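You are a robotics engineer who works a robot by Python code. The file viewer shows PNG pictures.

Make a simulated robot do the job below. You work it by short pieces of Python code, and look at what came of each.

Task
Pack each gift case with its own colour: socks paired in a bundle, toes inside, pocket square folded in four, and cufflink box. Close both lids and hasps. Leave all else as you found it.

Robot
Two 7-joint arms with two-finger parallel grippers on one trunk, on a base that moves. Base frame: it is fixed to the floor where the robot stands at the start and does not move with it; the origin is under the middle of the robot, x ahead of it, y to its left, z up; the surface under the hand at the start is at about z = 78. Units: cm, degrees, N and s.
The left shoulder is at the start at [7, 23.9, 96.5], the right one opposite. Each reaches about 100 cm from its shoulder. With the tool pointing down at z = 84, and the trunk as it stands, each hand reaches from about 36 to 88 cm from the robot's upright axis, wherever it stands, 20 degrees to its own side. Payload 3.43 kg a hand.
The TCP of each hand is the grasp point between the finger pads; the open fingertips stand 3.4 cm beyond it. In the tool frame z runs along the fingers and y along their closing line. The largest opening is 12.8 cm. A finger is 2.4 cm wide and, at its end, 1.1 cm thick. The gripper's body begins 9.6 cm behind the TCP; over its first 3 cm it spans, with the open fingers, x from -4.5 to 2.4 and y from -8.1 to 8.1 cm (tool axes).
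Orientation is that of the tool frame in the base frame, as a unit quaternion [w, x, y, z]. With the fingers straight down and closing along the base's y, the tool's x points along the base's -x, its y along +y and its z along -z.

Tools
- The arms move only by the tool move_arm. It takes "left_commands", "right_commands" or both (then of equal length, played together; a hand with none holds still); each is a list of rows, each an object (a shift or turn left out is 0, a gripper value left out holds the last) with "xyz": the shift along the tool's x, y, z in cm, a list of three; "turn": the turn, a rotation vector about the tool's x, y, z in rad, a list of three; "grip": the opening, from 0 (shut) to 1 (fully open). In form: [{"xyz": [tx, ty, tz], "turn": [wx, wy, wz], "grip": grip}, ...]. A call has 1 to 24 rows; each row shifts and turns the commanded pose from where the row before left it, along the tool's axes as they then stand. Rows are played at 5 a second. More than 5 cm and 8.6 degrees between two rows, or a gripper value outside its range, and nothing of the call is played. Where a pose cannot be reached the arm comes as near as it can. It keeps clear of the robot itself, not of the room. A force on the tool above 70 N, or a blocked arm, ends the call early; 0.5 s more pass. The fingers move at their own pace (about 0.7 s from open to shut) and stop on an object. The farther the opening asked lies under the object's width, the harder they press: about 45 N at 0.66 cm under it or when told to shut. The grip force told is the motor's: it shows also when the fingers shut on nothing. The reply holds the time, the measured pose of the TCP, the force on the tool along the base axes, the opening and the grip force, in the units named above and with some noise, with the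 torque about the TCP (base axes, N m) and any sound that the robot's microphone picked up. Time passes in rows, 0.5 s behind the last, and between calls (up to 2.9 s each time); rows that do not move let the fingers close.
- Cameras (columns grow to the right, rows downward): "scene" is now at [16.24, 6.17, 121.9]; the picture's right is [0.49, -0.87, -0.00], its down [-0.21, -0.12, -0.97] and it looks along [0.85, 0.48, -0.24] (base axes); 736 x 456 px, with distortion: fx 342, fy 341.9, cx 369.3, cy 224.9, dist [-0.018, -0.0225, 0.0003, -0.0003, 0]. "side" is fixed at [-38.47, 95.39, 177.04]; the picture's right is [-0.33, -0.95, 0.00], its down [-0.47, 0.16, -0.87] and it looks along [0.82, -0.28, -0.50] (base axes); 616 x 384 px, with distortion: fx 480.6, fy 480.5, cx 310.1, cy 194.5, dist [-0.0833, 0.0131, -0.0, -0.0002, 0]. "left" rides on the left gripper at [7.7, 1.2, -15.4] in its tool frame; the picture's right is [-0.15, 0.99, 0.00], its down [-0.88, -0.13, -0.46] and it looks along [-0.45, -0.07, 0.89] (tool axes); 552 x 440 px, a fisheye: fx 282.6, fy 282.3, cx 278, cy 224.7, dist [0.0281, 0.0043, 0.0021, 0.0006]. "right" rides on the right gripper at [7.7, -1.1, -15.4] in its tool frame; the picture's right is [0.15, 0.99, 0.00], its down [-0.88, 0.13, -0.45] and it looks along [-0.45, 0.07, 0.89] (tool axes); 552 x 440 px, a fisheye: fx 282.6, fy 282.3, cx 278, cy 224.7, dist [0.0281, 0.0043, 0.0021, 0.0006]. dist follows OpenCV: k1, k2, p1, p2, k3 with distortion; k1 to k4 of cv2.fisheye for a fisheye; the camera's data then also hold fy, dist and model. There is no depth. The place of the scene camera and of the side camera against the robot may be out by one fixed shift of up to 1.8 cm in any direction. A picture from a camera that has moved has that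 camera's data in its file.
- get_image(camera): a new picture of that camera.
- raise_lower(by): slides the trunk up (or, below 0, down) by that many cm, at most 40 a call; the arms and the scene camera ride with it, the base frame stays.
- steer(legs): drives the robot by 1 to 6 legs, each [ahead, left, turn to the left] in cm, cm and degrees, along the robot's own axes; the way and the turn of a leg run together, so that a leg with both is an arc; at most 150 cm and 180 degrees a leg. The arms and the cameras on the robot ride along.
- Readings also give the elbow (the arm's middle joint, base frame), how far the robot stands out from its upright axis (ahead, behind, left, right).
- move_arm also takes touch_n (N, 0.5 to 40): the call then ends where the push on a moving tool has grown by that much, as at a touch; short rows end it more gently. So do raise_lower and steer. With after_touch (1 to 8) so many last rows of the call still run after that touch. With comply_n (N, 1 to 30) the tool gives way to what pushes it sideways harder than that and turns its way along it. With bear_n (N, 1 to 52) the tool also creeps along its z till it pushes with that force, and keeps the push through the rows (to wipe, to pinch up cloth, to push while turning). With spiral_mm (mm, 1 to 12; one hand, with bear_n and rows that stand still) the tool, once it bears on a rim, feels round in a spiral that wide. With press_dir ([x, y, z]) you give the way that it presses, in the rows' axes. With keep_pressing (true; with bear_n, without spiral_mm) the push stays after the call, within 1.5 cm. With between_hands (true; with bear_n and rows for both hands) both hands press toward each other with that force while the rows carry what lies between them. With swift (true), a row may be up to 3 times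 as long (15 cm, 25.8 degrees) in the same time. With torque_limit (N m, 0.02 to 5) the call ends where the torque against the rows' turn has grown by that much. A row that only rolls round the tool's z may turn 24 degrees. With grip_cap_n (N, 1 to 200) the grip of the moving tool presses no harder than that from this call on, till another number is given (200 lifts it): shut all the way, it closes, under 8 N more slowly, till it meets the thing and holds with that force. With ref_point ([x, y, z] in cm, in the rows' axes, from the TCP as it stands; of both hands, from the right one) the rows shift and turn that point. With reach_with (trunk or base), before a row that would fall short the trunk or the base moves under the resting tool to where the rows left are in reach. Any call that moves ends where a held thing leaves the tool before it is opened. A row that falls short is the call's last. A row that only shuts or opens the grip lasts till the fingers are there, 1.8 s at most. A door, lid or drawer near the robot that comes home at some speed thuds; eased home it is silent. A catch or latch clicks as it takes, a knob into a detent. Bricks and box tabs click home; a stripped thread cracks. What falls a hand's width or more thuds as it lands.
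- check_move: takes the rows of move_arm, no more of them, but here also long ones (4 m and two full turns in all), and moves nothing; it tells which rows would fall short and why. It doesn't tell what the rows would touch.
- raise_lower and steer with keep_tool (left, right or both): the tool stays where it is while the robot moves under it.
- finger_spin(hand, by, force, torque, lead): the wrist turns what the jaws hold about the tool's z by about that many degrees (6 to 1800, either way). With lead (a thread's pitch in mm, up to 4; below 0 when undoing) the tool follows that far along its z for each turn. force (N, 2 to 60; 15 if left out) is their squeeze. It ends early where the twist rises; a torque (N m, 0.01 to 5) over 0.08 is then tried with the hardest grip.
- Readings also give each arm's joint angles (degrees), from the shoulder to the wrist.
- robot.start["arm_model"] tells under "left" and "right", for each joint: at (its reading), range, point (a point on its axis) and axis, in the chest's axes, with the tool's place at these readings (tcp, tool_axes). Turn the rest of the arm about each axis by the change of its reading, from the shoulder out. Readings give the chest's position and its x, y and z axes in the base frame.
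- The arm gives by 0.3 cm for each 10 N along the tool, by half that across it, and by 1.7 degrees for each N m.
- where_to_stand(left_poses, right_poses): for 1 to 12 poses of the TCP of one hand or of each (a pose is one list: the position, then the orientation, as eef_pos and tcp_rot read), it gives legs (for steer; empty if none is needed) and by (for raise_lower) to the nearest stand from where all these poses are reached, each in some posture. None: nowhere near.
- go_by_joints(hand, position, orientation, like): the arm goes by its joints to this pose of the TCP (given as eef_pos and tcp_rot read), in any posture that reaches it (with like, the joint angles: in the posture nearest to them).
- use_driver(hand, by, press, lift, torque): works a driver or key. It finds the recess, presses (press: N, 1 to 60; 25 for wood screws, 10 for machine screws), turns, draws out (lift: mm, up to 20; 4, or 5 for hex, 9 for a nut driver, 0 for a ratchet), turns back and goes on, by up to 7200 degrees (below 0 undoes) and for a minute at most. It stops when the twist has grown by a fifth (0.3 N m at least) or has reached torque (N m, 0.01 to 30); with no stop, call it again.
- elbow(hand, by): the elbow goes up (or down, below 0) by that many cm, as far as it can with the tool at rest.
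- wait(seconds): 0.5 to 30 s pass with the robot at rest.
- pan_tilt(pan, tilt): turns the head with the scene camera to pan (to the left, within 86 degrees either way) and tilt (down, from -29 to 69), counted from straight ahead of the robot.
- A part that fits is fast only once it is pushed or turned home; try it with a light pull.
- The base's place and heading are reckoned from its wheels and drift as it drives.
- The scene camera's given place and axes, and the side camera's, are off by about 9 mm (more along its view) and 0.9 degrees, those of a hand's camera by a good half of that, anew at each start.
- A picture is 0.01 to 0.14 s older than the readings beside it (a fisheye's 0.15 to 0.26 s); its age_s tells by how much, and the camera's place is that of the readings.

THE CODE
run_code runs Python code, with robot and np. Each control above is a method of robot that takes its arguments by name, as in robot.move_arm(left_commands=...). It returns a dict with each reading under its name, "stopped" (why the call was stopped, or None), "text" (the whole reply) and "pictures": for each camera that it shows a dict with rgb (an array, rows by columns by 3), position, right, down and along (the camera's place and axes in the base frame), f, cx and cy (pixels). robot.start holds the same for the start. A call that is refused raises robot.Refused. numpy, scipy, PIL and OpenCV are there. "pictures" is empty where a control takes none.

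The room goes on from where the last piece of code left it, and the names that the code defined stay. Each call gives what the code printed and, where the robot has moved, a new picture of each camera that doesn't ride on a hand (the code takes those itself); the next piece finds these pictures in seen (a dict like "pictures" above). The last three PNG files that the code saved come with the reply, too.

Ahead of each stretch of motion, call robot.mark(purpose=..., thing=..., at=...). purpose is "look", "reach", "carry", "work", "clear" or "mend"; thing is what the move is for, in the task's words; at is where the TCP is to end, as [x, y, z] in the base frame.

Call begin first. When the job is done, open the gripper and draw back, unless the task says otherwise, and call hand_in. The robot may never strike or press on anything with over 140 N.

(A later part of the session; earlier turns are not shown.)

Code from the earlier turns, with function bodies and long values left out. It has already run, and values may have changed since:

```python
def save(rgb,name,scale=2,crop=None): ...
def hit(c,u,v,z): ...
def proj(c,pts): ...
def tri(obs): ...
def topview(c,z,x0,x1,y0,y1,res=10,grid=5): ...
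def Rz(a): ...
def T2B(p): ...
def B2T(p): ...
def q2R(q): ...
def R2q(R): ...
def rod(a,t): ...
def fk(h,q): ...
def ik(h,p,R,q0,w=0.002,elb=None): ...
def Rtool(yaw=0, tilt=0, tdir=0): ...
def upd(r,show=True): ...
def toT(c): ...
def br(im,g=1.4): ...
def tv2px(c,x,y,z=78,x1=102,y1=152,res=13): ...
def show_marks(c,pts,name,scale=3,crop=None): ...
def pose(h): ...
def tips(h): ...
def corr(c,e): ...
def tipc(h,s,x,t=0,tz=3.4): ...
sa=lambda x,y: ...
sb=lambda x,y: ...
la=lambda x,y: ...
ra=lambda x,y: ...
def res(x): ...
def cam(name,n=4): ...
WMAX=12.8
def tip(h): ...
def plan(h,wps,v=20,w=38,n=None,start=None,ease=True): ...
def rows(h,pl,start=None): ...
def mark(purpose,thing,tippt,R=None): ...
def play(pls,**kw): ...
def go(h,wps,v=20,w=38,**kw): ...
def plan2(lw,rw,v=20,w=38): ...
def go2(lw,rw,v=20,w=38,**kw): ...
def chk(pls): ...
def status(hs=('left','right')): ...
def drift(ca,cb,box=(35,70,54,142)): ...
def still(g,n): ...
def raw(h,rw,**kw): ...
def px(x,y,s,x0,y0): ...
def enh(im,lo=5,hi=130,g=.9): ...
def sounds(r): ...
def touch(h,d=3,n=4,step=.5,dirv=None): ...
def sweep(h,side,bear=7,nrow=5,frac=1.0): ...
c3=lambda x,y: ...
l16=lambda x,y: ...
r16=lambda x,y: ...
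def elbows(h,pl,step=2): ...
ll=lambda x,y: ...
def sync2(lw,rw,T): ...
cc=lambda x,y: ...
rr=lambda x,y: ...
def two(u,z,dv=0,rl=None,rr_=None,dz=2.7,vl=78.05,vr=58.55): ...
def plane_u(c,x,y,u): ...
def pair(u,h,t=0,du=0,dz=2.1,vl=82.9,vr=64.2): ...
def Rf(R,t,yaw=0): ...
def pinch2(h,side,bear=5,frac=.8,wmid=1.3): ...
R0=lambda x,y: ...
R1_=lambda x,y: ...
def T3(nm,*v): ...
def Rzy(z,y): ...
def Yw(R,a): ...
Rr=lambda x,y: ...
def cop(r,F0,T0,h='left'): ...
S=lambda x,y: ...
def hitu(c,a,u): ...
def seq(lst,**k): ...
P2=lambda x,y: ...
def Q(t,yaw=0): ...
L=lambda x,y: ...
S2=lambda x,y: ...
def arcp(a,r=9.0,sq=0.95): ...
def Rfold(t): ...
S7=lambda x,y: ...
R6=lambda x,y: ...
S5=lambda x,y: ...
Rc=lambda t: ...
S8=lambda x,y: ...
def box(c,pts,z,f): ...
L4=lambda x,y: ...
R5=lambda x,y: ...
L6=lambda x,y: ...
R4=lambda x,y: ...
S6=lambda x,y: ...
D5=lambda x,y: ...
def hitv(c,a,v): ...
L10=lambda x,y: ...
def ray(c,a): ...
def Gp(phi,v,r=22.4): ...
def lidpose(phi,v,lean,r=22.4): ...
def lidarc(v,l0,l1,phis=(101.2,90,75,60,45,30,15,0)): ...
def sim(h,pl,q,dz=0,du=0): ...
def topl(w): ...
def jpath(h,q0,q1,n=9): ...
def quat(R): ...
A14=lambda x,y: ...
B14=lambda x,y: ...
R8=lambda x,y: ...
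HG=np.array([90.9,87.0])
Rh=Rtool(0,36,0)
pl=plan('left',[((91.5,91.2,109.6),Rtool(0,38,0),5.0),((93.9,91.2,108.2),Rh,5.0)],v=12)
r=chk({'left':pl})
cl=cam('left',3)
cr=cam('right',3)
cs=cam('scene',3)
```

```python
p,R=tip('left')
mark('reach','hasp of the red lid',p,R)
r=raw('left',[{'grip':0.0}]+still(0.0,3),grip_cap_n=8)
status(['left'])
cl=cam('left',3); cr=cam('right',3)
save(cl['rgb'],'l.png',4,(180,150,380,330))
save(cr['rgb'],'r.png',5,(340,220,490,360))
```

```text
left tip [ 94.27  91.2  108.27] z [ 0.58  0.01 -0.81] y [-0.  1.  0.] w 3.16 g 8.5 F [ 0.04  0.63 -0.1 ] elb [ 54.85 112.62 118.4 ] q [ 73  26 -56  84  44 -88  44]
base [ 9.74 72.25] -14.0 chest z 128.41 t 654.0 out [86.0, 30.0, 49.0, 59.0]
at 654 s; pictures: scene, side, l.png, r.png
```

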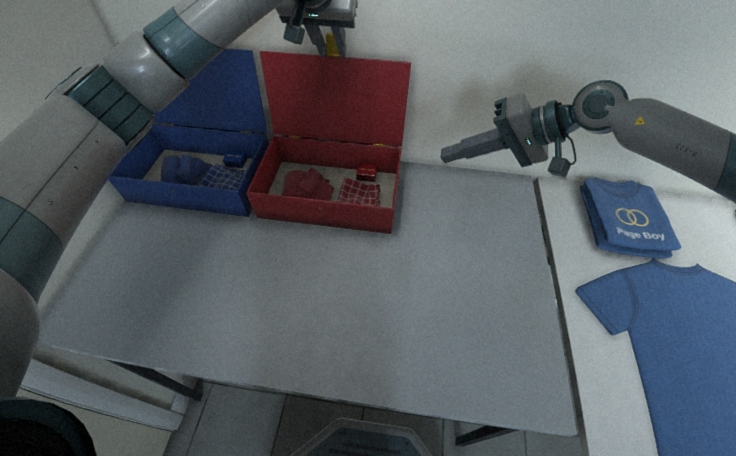

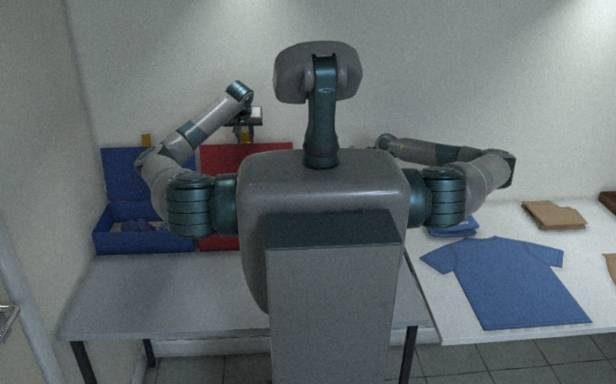

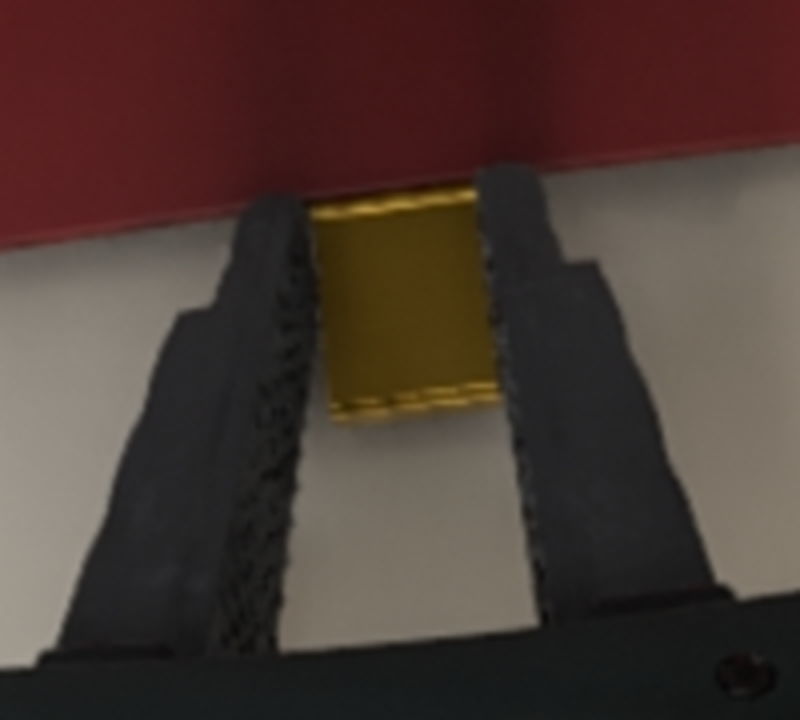

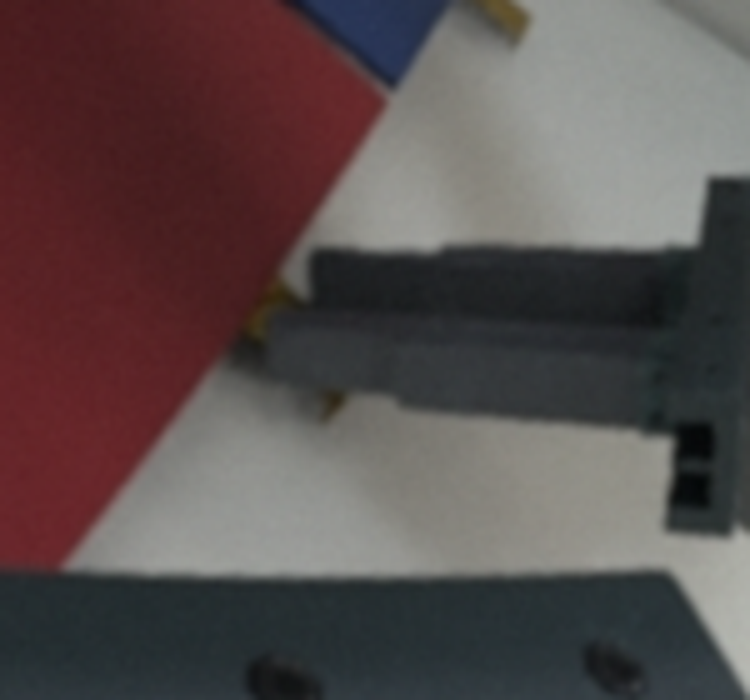

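```python
p0,R0=tip('left')
G0=np.array([95.0,p0[1],109.0])
off=R0.T@(p0-G0); print('off',off)
r0=np.hypot(G0[0]-HG[0],G0[2]-HG[1]); phi0=np.degrees(np.arctan2(G0[2]-HG[1],-(G0[0]-HG[0]))); print(r0,phi0)
def lp(phi,v,lean,r,off):
    R=Rtool(0,lean,0); return Gp(phi,v,r)+R@off,R
def larc(v,phis,r,off,phi0,l0=36,l1=64):
    return [lp(f,v,l0+(l1-l0)*(phi0-f)/phi0,r,off)+(None,) for f in phis]
wps=larc(p0[1],[94,85,75,65,55,45,35,25,15,8,3],r0,off,phi0)
for w in wps: print(np.round(w[0],2))
pl=plan('left',wps,v=12,w=25)
print(len(pl))
chk({'left':pl})
print(np.round(elbows('left',pl,2),1))
```

```text
off [ 1.02 -0.    0.16]
22.378784596130327 100.5567447557182
[ 91.76  91.2  108.57]
[ 88.28  91.2  108.51]
[ 84.47  91.2  107.8 ]
[ 80.85  91.2  106.44]
[ 77.51  91.2  104.46]
[ 74.57  91.2  101.92]
[72.1  91.2  98.91]
[70.2  91.2  95.51]
[68.91 91.2  91.83]
[68.4  91.2  89.14]
[68.24 91.2  87.19]
17
CHECK every row is in reach
[[ 54. 113. 118.   0.  71.  27. -56.  87.  43. -88.  45.]
 [ 52. 116. 116.   0.  68.  31. -56. 101.  40. -91.  52.]
 [ 50. 119. 114.   0.  64.  35. -56. 113.  36. -93.  58.]
 [ 48. 121. 112.   0.  59.  38. -57. 123.  30. -94.  63.]
 [ 45. 122. 109.   0.  53.  40. -60. 130.  21. -94.  67.]
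 [ 42. 123. 106.   0.  46.  42. -64. 134.  10. -92.  71.]
 [ 38. 123. 104.   0.  39.  43. -68. 135.  -2. -88.  74.]
 [ 35. 124. 101.   0.  33.  44. -71. 131. -14. -83.  78.]
 [ 34. 123. 100.   0.  30.  43. -73. 128. -21. -79.  81.]
 [ 34. 123. 100.   0.  30.  43. -73. 128. -21. -79.  81.]]
at 654 s; pictures: scene, side
```

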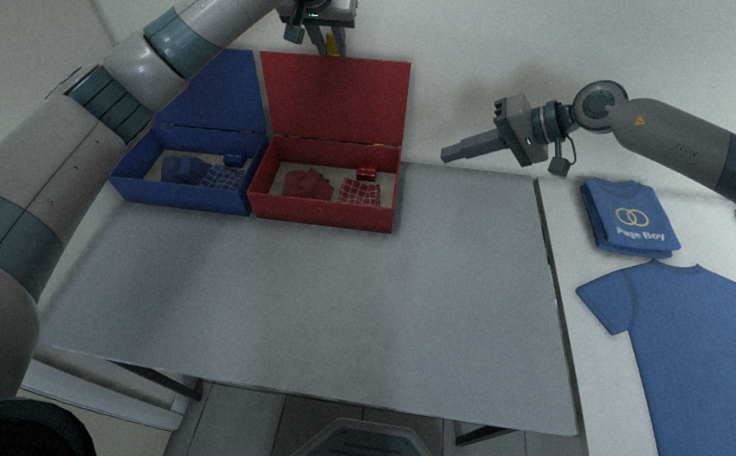

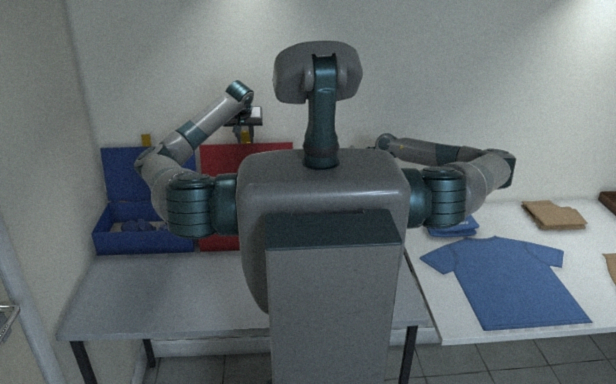

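```python
mark('work','red lid',wps[-1][0],wps[-1][1])
r=go('left',wps[:1],v=6,w=20)
print(r['stopped'])
status(['left'])
cl=cam('left',3); cr=cam('right',3)
save(cl['rgb'],'l.png',2)
save(cr['rgb'],'r.png',4,(300,180,490,360))
```

```text
None
left tip [ 91.78  91.16 108.57] z [ 0.62 -0.   -0.79] y [ 0.  1. -0.] w 3.2 g 9.1 F [ 0.76 -0.94  1.4 ] elb [ 53.62 114.58 117.3 ] q [ 71  29 -56  92  42 -89  47]
base [ 9.74 72.24] -14.1 chest z 128.42 t 655.3 out [83.0, 30.0, 51.0, 59.0]
at 655 s; pictures: scene, side, l.png, r.png
```

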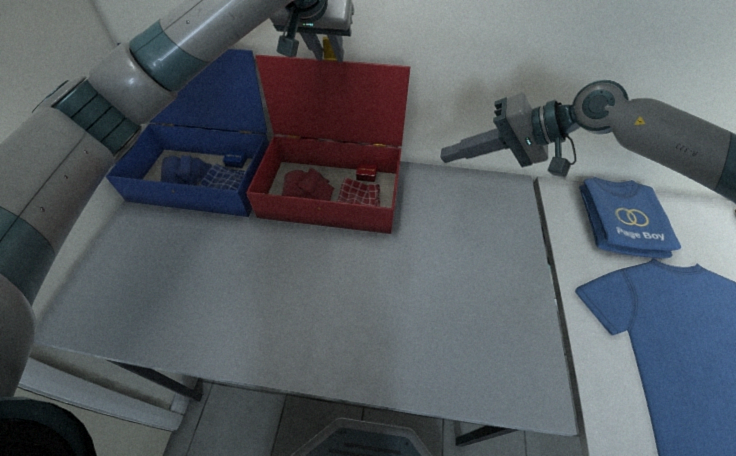

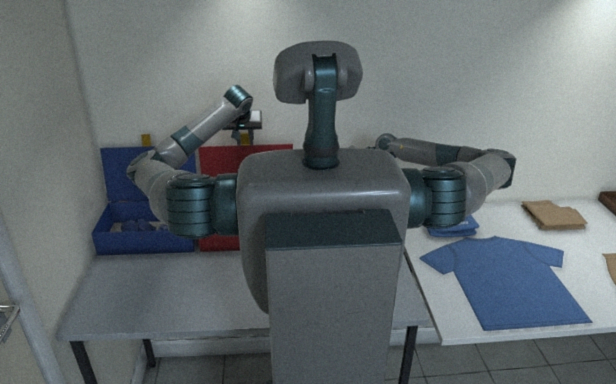

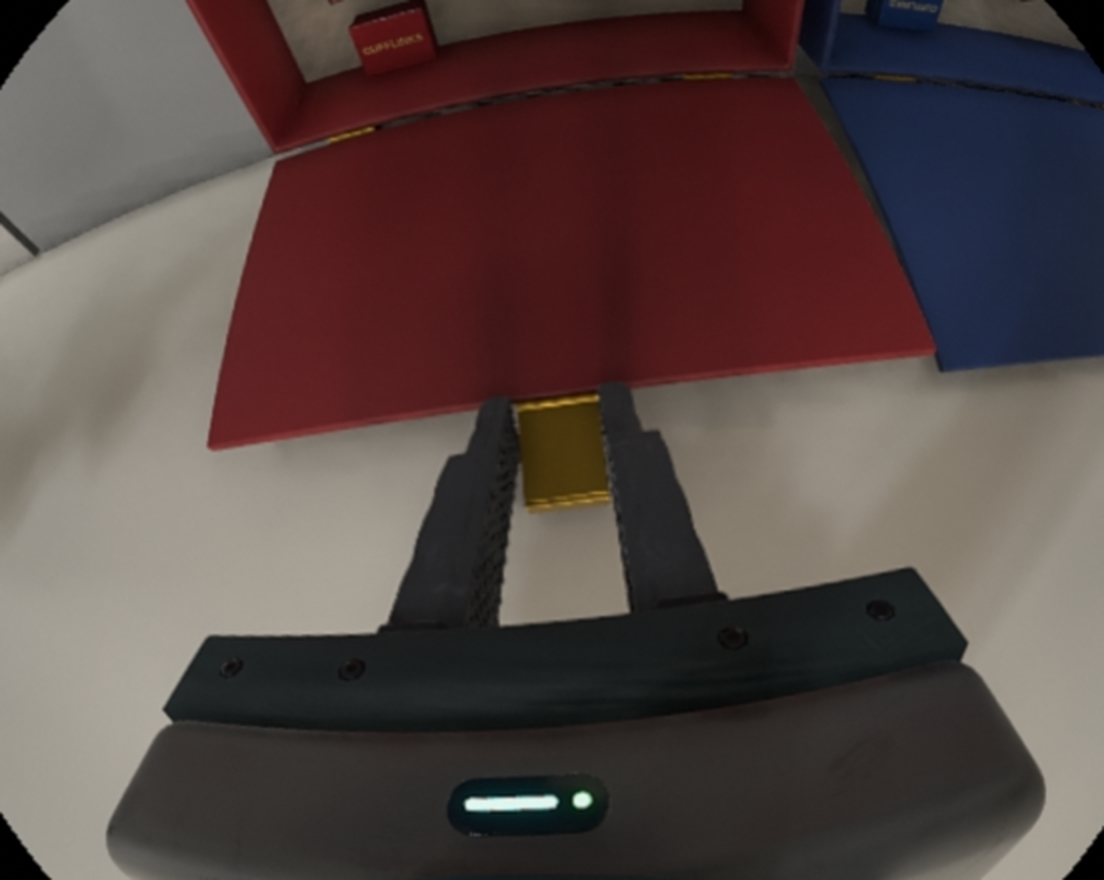

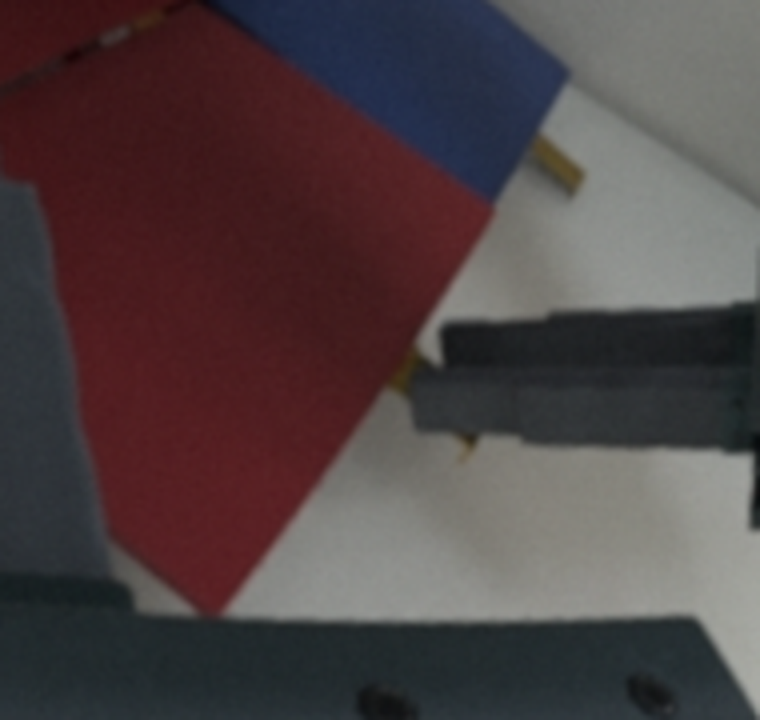

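```python
r=go('left',wps[1:-1],v=11,w=25)
print(r['stopped'])
status(['left'])
cl=cam('left',3); cr=cam('right',3)
save(cl['rgb'],'l.png',2)
save(cr['rgb'],'r.png',2)
```

```text
None
left tip [68.3  91.25 89.14] z [ 0.88  0.   -0.48] y [-0.  1.  0.] w 3.2 g 9.8 F [-0.09 -0.44 -0.3 ] elb [ 34.97 123.59 101.1 ] q [ 33  44 -73 131 -17 -83  79]
base [ 9.74 72.25] -14.0 chest z 128.39 t 659.3 out [70.0, 30.0, 59.0, 59.0]
at 659 s; pictures: scene, side, l.png, r.png
```

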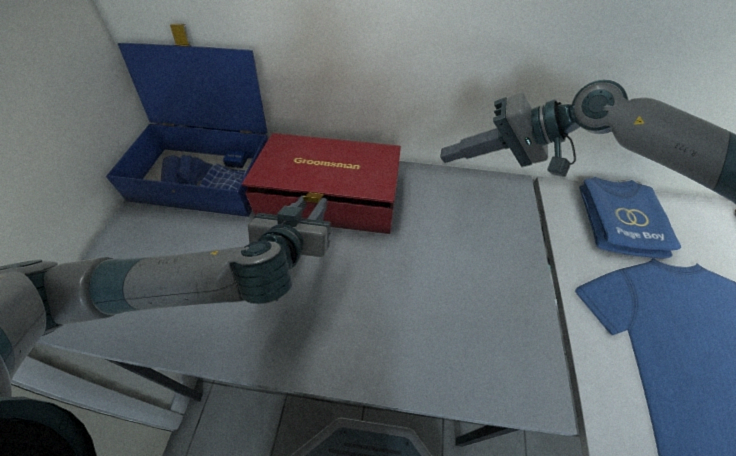

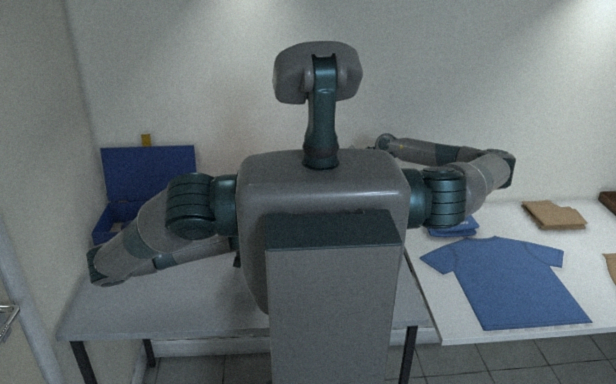

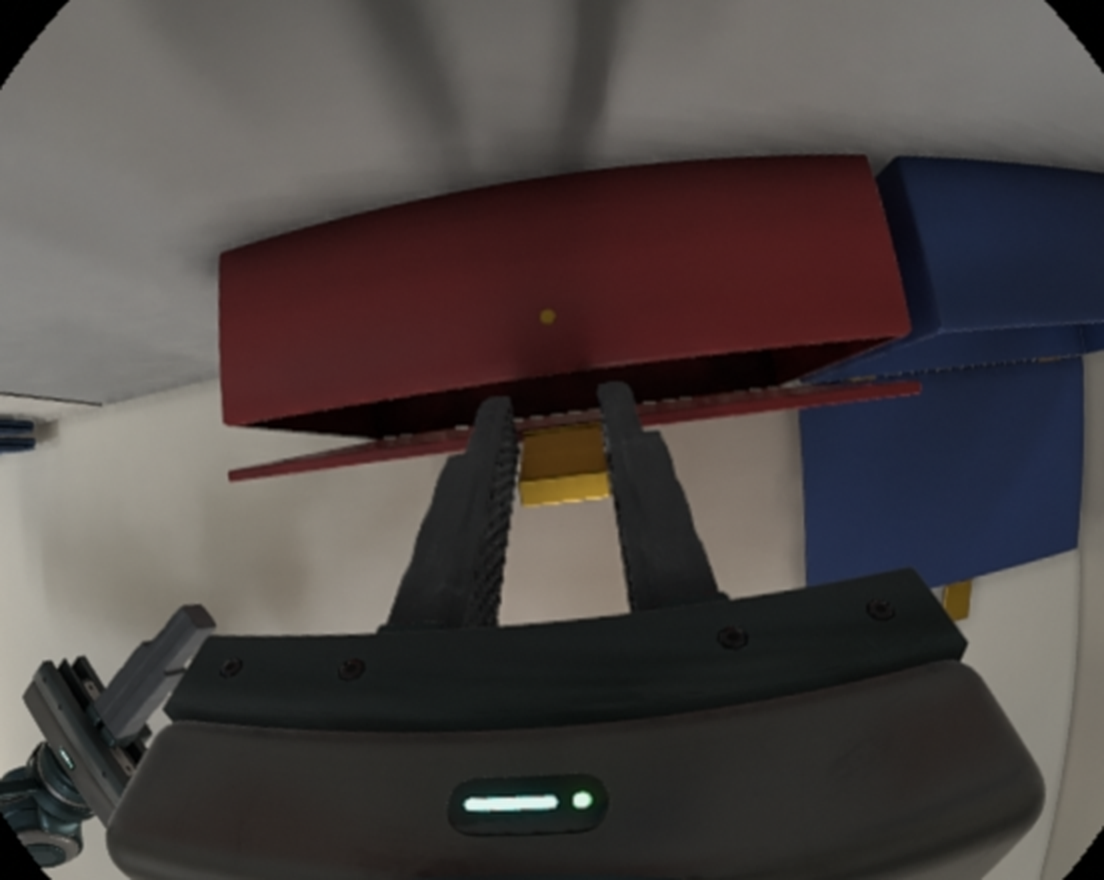

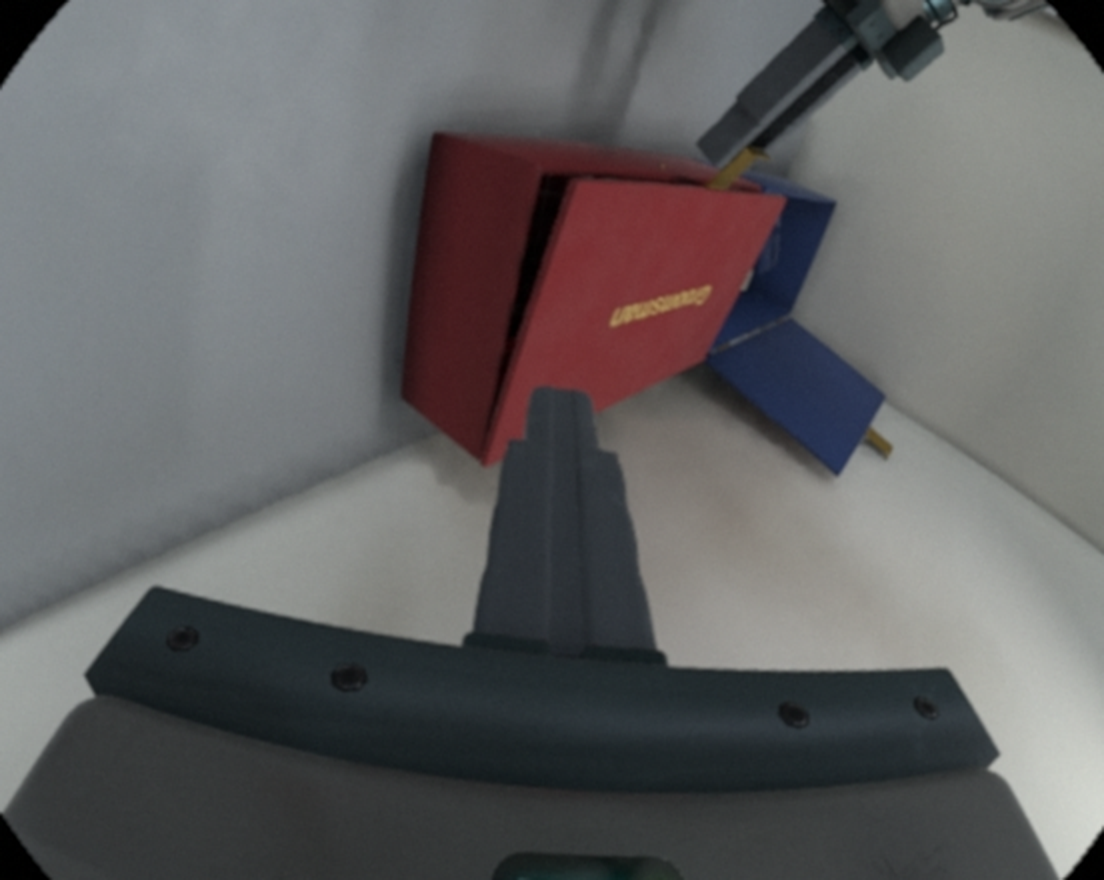

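```python
cl=cam('left',5); cr=cam('right',5); cs=cam('scene',5)
save(cl['rgb'],'l.png',6,(220,130,350,270))
save(cr['rgb'],'r.png',8,(310,40,420,120))
save(cs['rgb'],'s.png',8,(270,170,360,240))
```

```text
at 659 s; pictures: l.png, r.png, s.png
```

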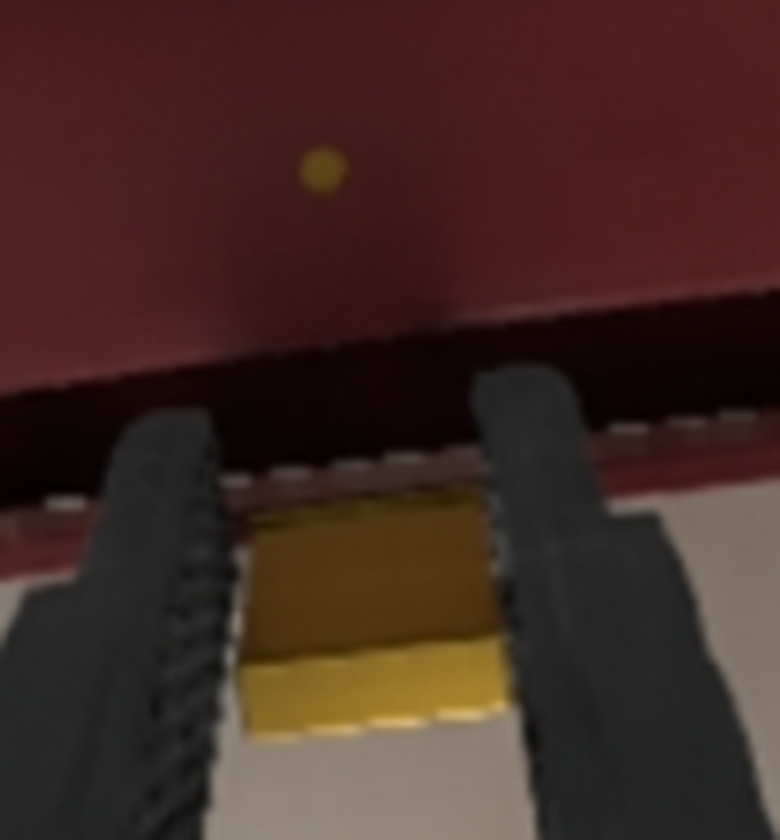

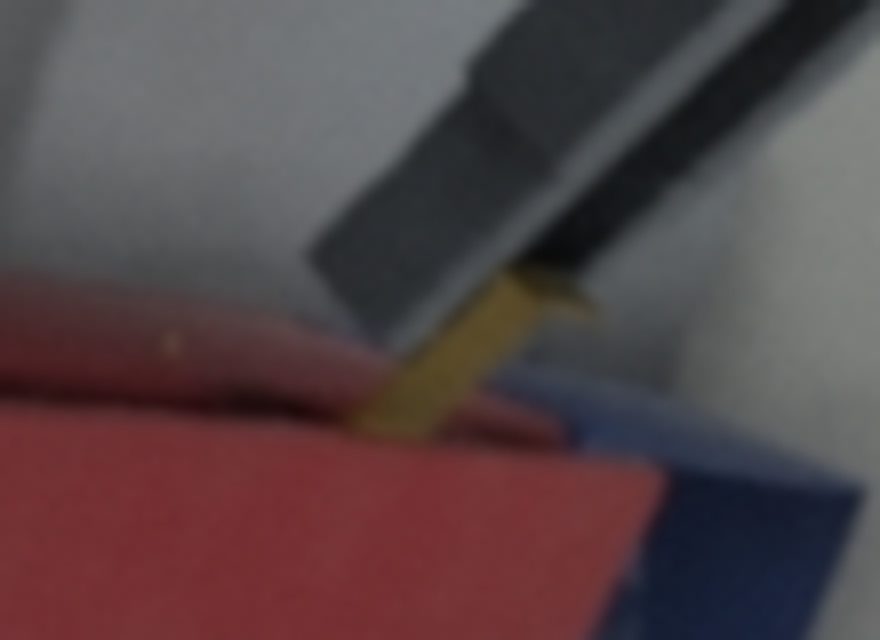

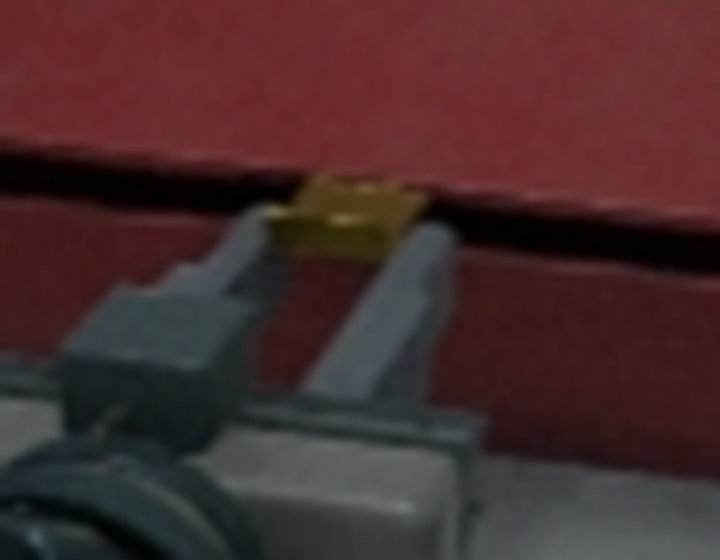

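```python
L=lambda x,y:px(x,y,6,220,130); Rr=lambda x,y:px(x,y,8,310,40); S=lambda x,y:px(x,y,8,270,170)
print('stud',tri([(cl,*L(323,170)),(cr,*Rr(172,345))]))
print('stud u70.5',hitu(cl,L(323,170),70.4))
print('rim',hitu(cl,L(340,340),70.5))
print('hasp base near(v89.6)',hitv(cr,Rr(350,428),89.6),' far',hitv(cr,Rr(430,440),92.8))
print('hasp end near',hitv(cr,Rr(505,270),89.6),' far',hitv(cr,Rr(570,285),92.8), 'lip near',hitv(cr,Rr(545,305),89.6),'lip far',hitv(cr,Rr(602,315),92.8))
print('near finger corners',hitv(cr,Rr(305,258),88.6),hitv(cr,Rr(370,345),88.6))
print('lip corners',tri([(cl,*L(250,740)),(cs,*S(385,222))]),tri([(cl,*L(512,708)),(cs,*S(268,210))]))
print('end corners',tri([(cl,*L(242,668)),(cs,*S(380,258))]),tri([(cl,*L(502,638)),(cs,*S(272,248))]))
print('base corners',tri([(cl,*L(252,520)),(cs,*S(425,192))]),tri([(cl,*L(482,490)),(cs,*S(312,178))]))
# front wall corners
for nm,a,z in [('bottom R',(220/2,254/2),78.15),('bottom L',(866/2,156/2),78.15)]:
    print(nm,hit(cl,*a,z))
print('rim R',tri([(cl,226/2,424/2),(cr,541/2,175/2)]))
print('lid R',tri([(cl,230/2,476/2),(cr,572/2,180/2)]),'lid L',tri([(cl,920/2,388/2),(cr,786/2,198/2)]))
```

```text
stud (array([70.34, 91.3 , 84.73]), [0.09317286121922823, 0.09317286121923889])
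stud u70.5 [70.4  91.25 84.63]
rim [70.5  91.18 87.05]
hasp base near(v89.6) [70.47 89.6  89.69]  far [70.46 92.8  89.85]
hasp end near [66.88 89.6  91.49]  far [66.76 92.8  91.47] lip near [67.21 89.6  92.38] lip far [67.08 92.8  92.23]
near finger corners [67.81 88.6  88.35] [68.87 88.6  90.01]
lip corners (array([67.19, 89.67, 92.17]), [0.02619381382880909, 0.026193813828821928]) (array([67.14, 92.74, 92.16]), [0.08259209804176303, 0.08259209804179266])
end corners (array([66.71, 89.77, 91.31]), [0.011621904609109342, 0.011621904609142001]) (array([66.64, 92.67, 91.3 ]), [0.13012220732400684, 0.13012220732400925])
base corners (array([70.68, 89.66, 89.38]), [0.03692130427965461, 0.03692130427966913]) (array([70.74, 92.83, 89.35]), [0.023311747013538962, 0.02331174701354069])
bottom R [70.38 75.17 78.15]
bottom L [ 70.36 107.56  78.15]
rim R (array([71.1 , 74.95, 87.04]), [0.22033038823890164, 0.22033038823890655])
lid R (array([70.87, 74.87, 89.44]), [0.033100028500531356, 0.03310002850051551]) lid L (array([ 70.48, 107.66,  89.72]), [0.1176669693049875, 0.11766696930497111])
at 659 s; pictures: none, as the robot has not moved
```

```python
p1,R1=tip('left')
C=np.array([68.5,p1[1],90.5]); offC=R1.T@(p1-C); print(offC)
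H2=np.array([70.45,p1[1],87.25])
def hp(a,lean,H2,rc=2.3):
    R=Rtool(0,lean,0); a=np.radians(a)
    return (H2+rc*np.array([-np.cos(a),0,np.sin(a)])+R@offC,R,None)
wps=[hp(22,62,H2+[0.05,0,1.0]),hp(15,62,H2),hp(-10,62,H2),hp(-35,62,H2),hp(-58,62,H2)]
for w in wps: print(np.round(w[0],2))
mark('work','red lid and its hasp',wps[-1][0],wps[-1][1])
r=go('left',wps,v=3,w=20,touch_n=7)
print(r['stopped'])
status(['left'])
cl=cam('left',3); cr=cam('right',3)
save(cl['rgb'],'l.png',2)
save(cr['rgb'],'r.png',6,(260,20,420,120))
```

```text
[ 1.29 -0.    0.47]
[68.17 91.25 87.75]
[68.03 91.25 86.49]
[67.99 91.25 85.49]
[68.37 91.25 84.57]
[69.04 91.25 83.94]
  >> heard thud
None
left tip [68.92 91.17 83.97] z [ 0.88 -0.01 -0.47] y [ 0.01  1.   -0.  ] w 3.2 g 9.0 F [-2.96 -0.15  0.3 ] elb [ 33.54 123.12  99.7 ] q [ 30  43 -74 124 -22 -75  83]
base [ 9.74 72.25] -14.0 chest z 128.38 t 662.1 out [70.0, 30.0, 58.0, 59.0]
at 662 s; pictures: scene, side, l.png, r.png
```

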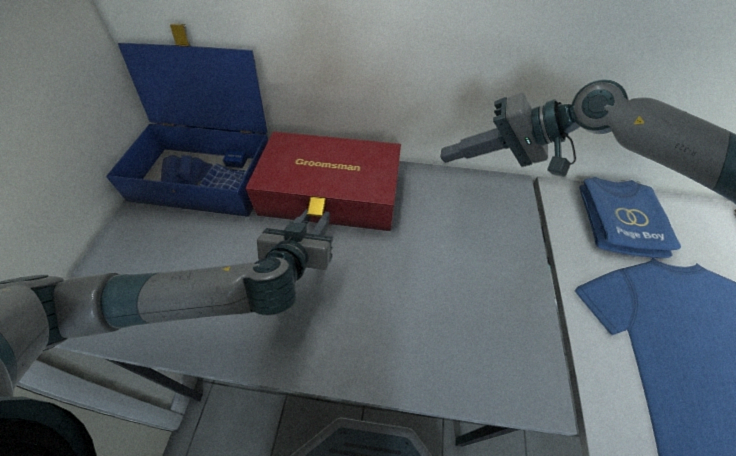

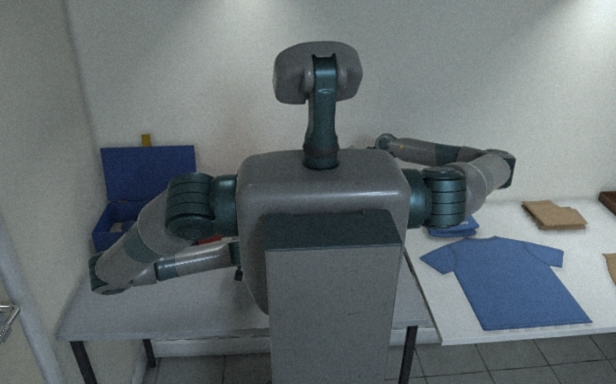

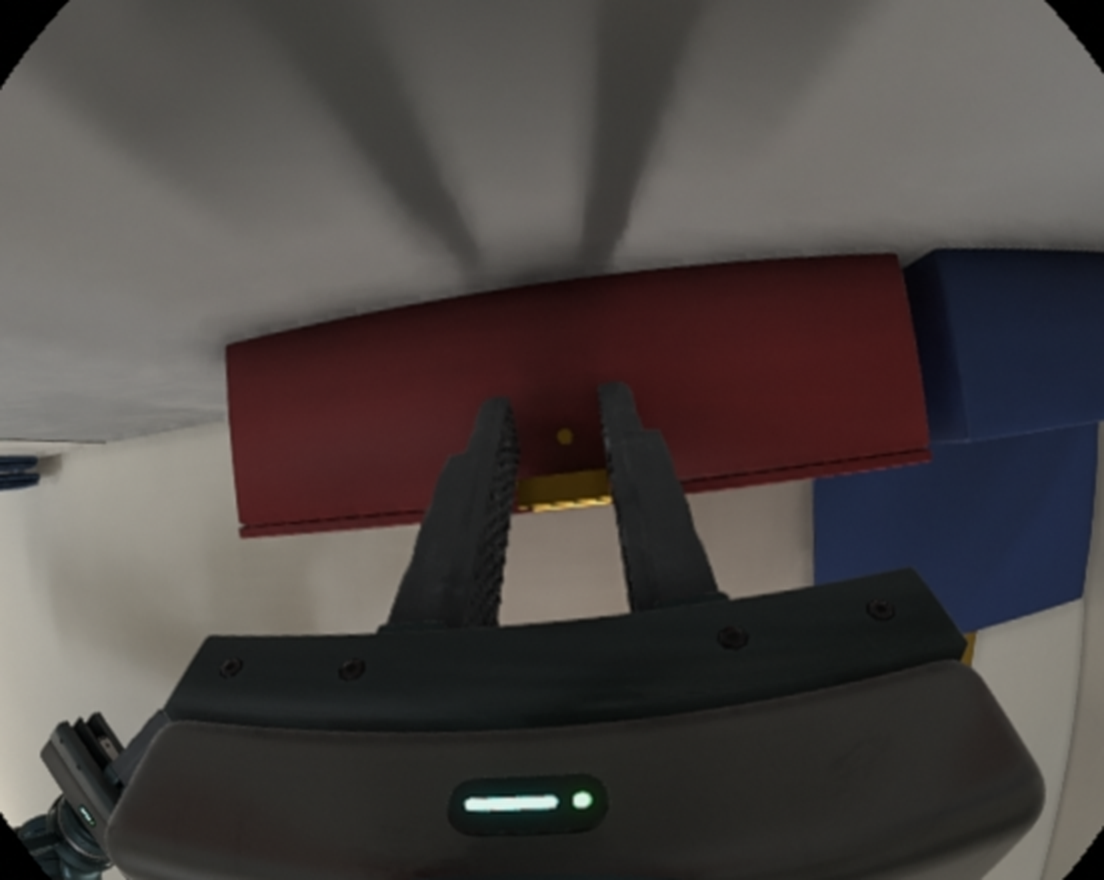

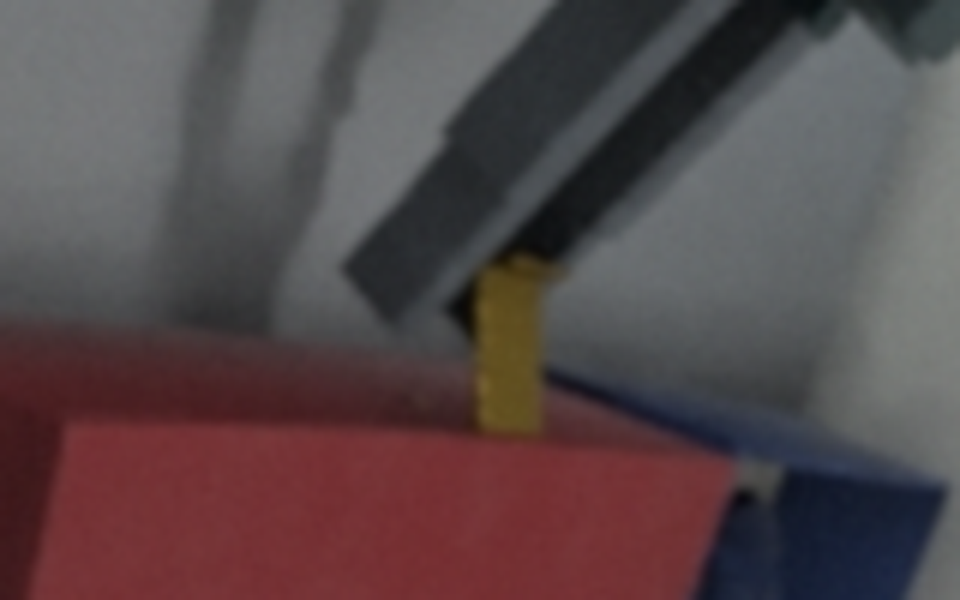

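```python
cl=cam('left',5); cr=cam('right',5); cs=cam('scene',5)
Rr=lambda x,y:px(x,y,6,260,20)
print('stud',tri([(cl,565/2,437/2),(cr,*Rr(418,400))]))
print('hasp base near',hitv(cr,Rr(478,432),89.6),' far',hitv(cr,Rr(543,436),92.8))
print('hasp end near',hitv(cr,Rr(478,268),89.6),' far',hitv(cr,Rr(540,262),92.8), 'lip far',hitv(cr,Rr(570,270),92.8))
print('near finger corners',hitv(cr,Rr(343,268),88.6),hitv(cr,Rr(398,328),88.6))
for nm,a,z in [('bottom R',(226/2,346/2),78.15),('bottom L',(896/2,254/2),78.15),('blue bottom R',(936/2,250/2),78.15)]:
    print(nm,hit(cl,*a,z))
print('lid R',tri([(cl,241/2,536/2),(cr,*Rr(68,424))]),'lid L',tri([(cl,930/2,461/2),(cr,*Rr(733,458))]))
save(cs['rgb'],'s.png',5,(220,110,420,270))
save(cl['rgb'],'l.png',6,(220,170,350,290))
save(cr['rgb'],'r.png',2)
```

```text
stud (array([70.98, 91.28, 84.66]), [0.04394524381804963, 0.043945243818070856])
hasp base near [71.01 89.6  87.49]  far [70.87 92.8  87.65]
hasp end near [67.18 89.6  86.19]  far [66.6  92.8  86.08] lip far [66.55 92.8  86.95]
near finger corners [68.15 88.6  83.17] [69.15 88.6  85.13]
bottom R [70.83 75.46 78.15]
bottom L [ 70.71 107.22  78.15]
blue bottom R [ 70.24 109.21  78.15]
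lid R (array([71.45, 74.96, 87.41]), [0.0084010759896861, 0.00840107598966251]) lid L (array([ 70.73, 107.24,  87.59]), [0.003939167728045314, 0.003939167728030353])
at 662 s; pictures: s.png, l.png, r.png
```

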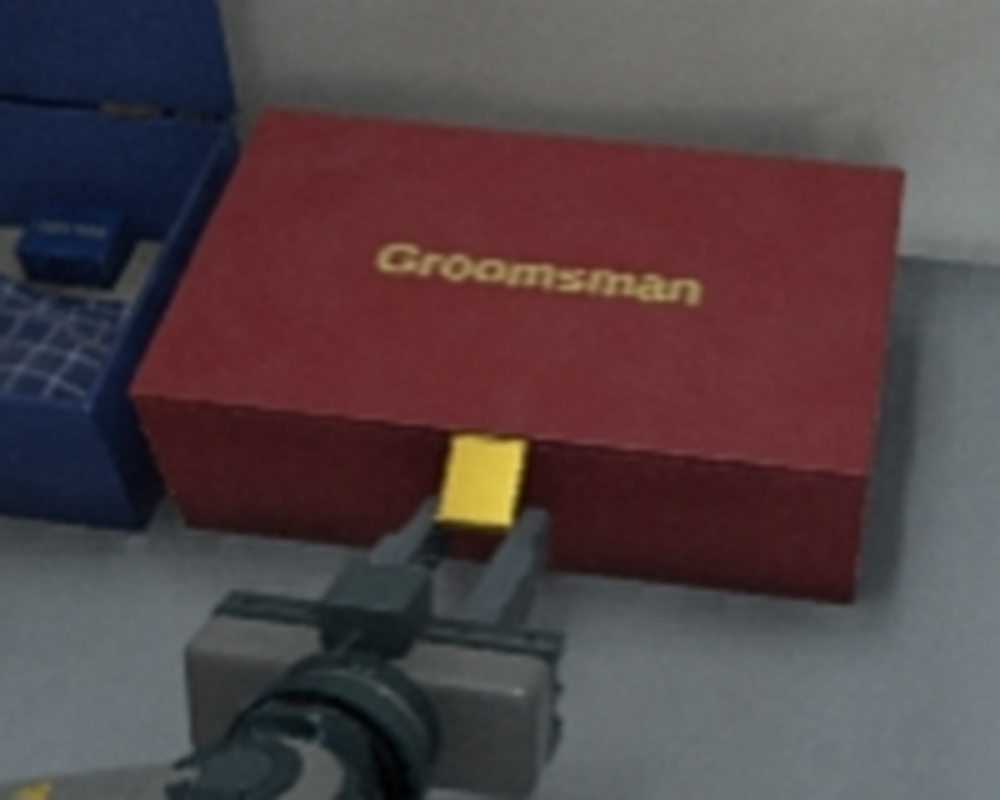

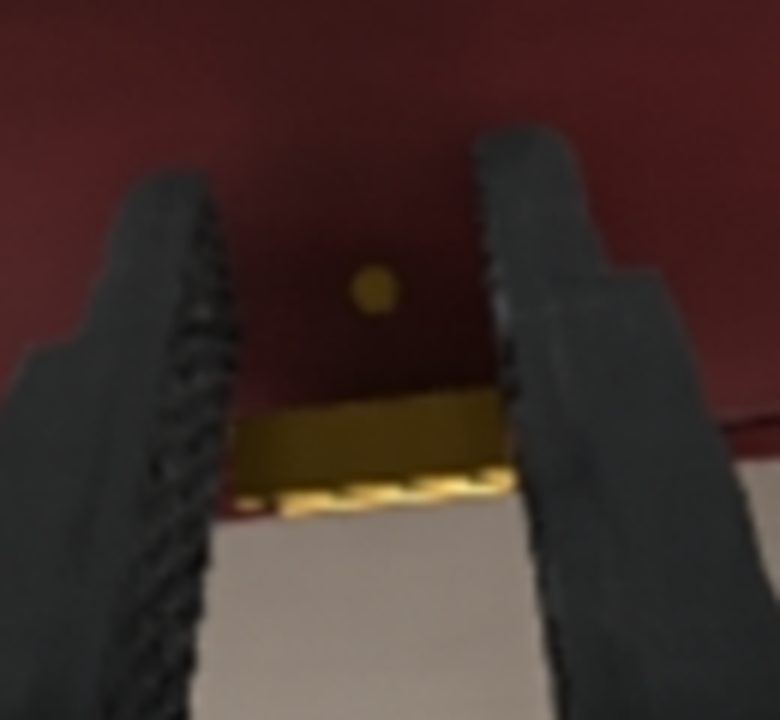

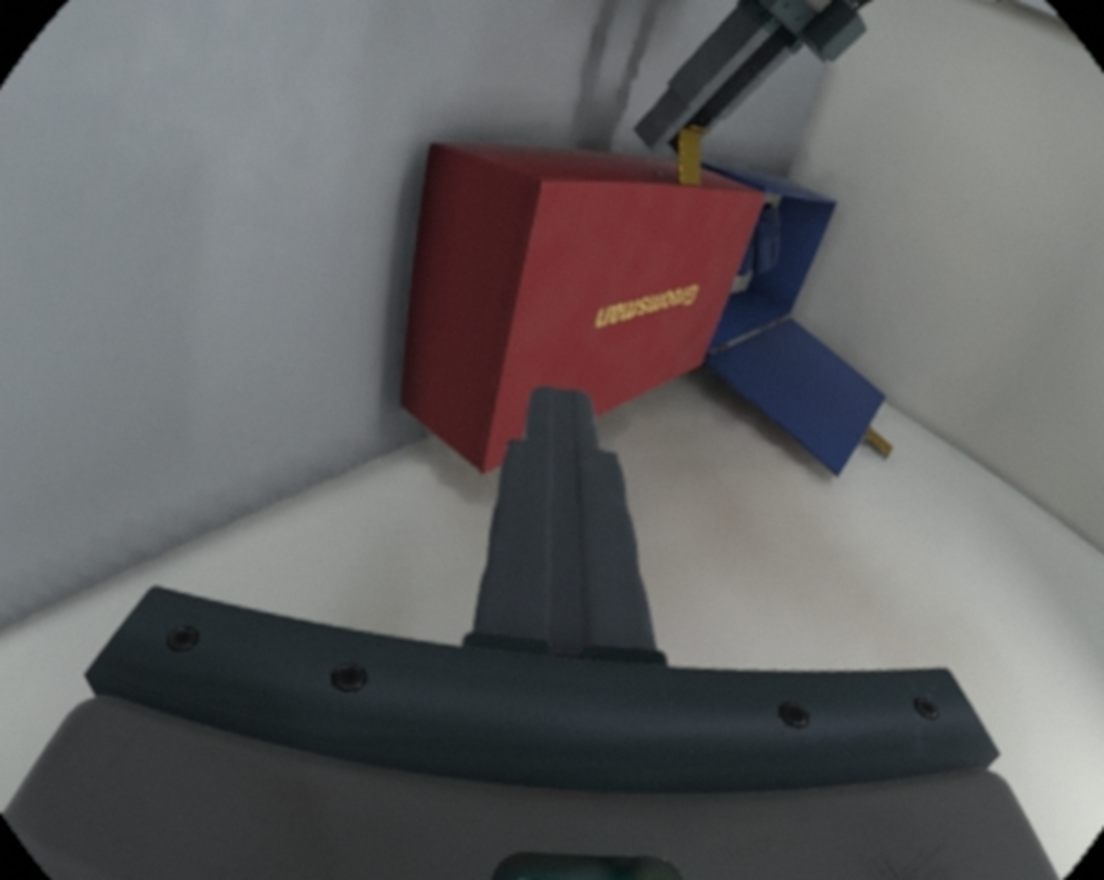

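```python
pL,RL=tip('left'); RL=Rtool(0,62,0)
RR=Rtool(0,42,78)
wR=[((77.5,76,93.5),Rtool(0,47,78),None),((78,86,88.8),RR,None)]
plR=plan('right',wR,v=16,w=30)
wL=[(pL+[-0.1,0.05,0.0],RL,4.6),((67.3,91.27,85.9),RL,4.6),((65.8,91.27,87.8),RL,3.6)]
plL=plan('left',wL,v=5,w=30)
plL=[(plL[0][0],plL[0][1],4.6/WMAX)]*2+plL
print(len(plR),len(plL))
chk({'left':plL,'right':plR})
print(elbows('right',plR,3))
```

```text
8 9
CHECK every row is in reach
[[  50.   22.  118.    0.   71.   42.  -83.   94.  -73.   41. -143.]
 [  54.   30.  117.    0.   73.   30.  -89.   89.  -84.   39. -131.]
 [  57.   39.  116.    0.   73.   18.  -93.   80.  -90.   39. -124.]
 [  57.   40.  116.    0.   73.   16.  -93.   78.  -90.   39. -124.]]
at 662 s; pictures: scene, side
```

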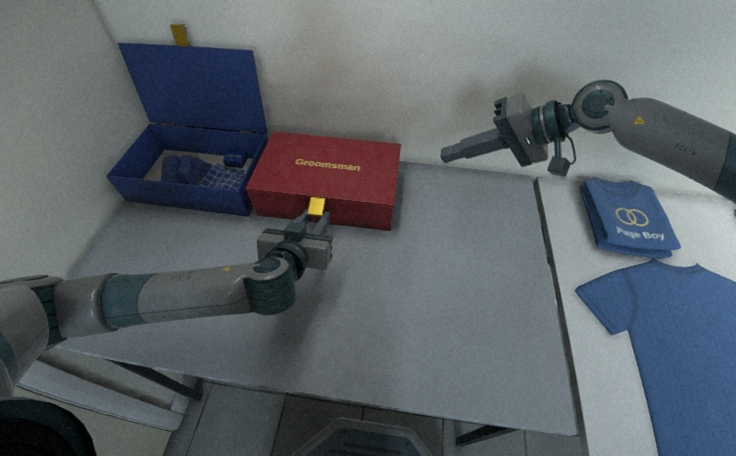

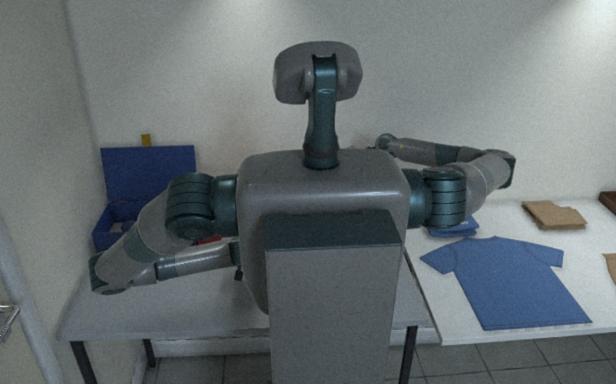

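```python
wR=[((77.5,76,93.5),Rtool(0,47,78),None),((78,86,89.2),RR,None)]
plR=plan('right',wR,v=15,w=30)
mark('reach','red lid and its hasp',wR[-1][0],RR)
r=play({'left':plL,'right':plR},grip_cap_n=20)
print(r['stopped'])
status(['left','right'])
cl=cam('left',3); cr=cam('right',3); cs=cam('scene',3)
save(cl['rgb'],'l.png',2)
save(cr['rgb'],'r.png',2)
save(cs['rgb'],'s.png',5,(220,110,420,270))
```

```text
None
left tip [65.9  91.28 87.78] z [ 0.88 -0.   -0.47] y [-0.    1.   -0.01] w 3.5 g 0.0 F [ 0.03 -0.1  -0.3 ] elb [ 33.03 123.92 100.  ] q [ 29  44 -74 132 -21 -82  80]
right tip [78.09 86.16 89.2 ] z [ 0.14  0.66 -0.74] y [-0.05  0.75  0.66] w 0.0 g 35.1 F [ 1.68 -0.5  -0.4 ] elb [ 57.26  39.8  116.6 ] q [  74   16  -94   79  -90   38 -122]
base [ 9.74 72.25] -14.0 chest z 128.32 t 665.3 out [71.0, 30.0, 59.0, 40.0]
at 665 s; pictures: scene, side, l.png, r.png, s.png
```

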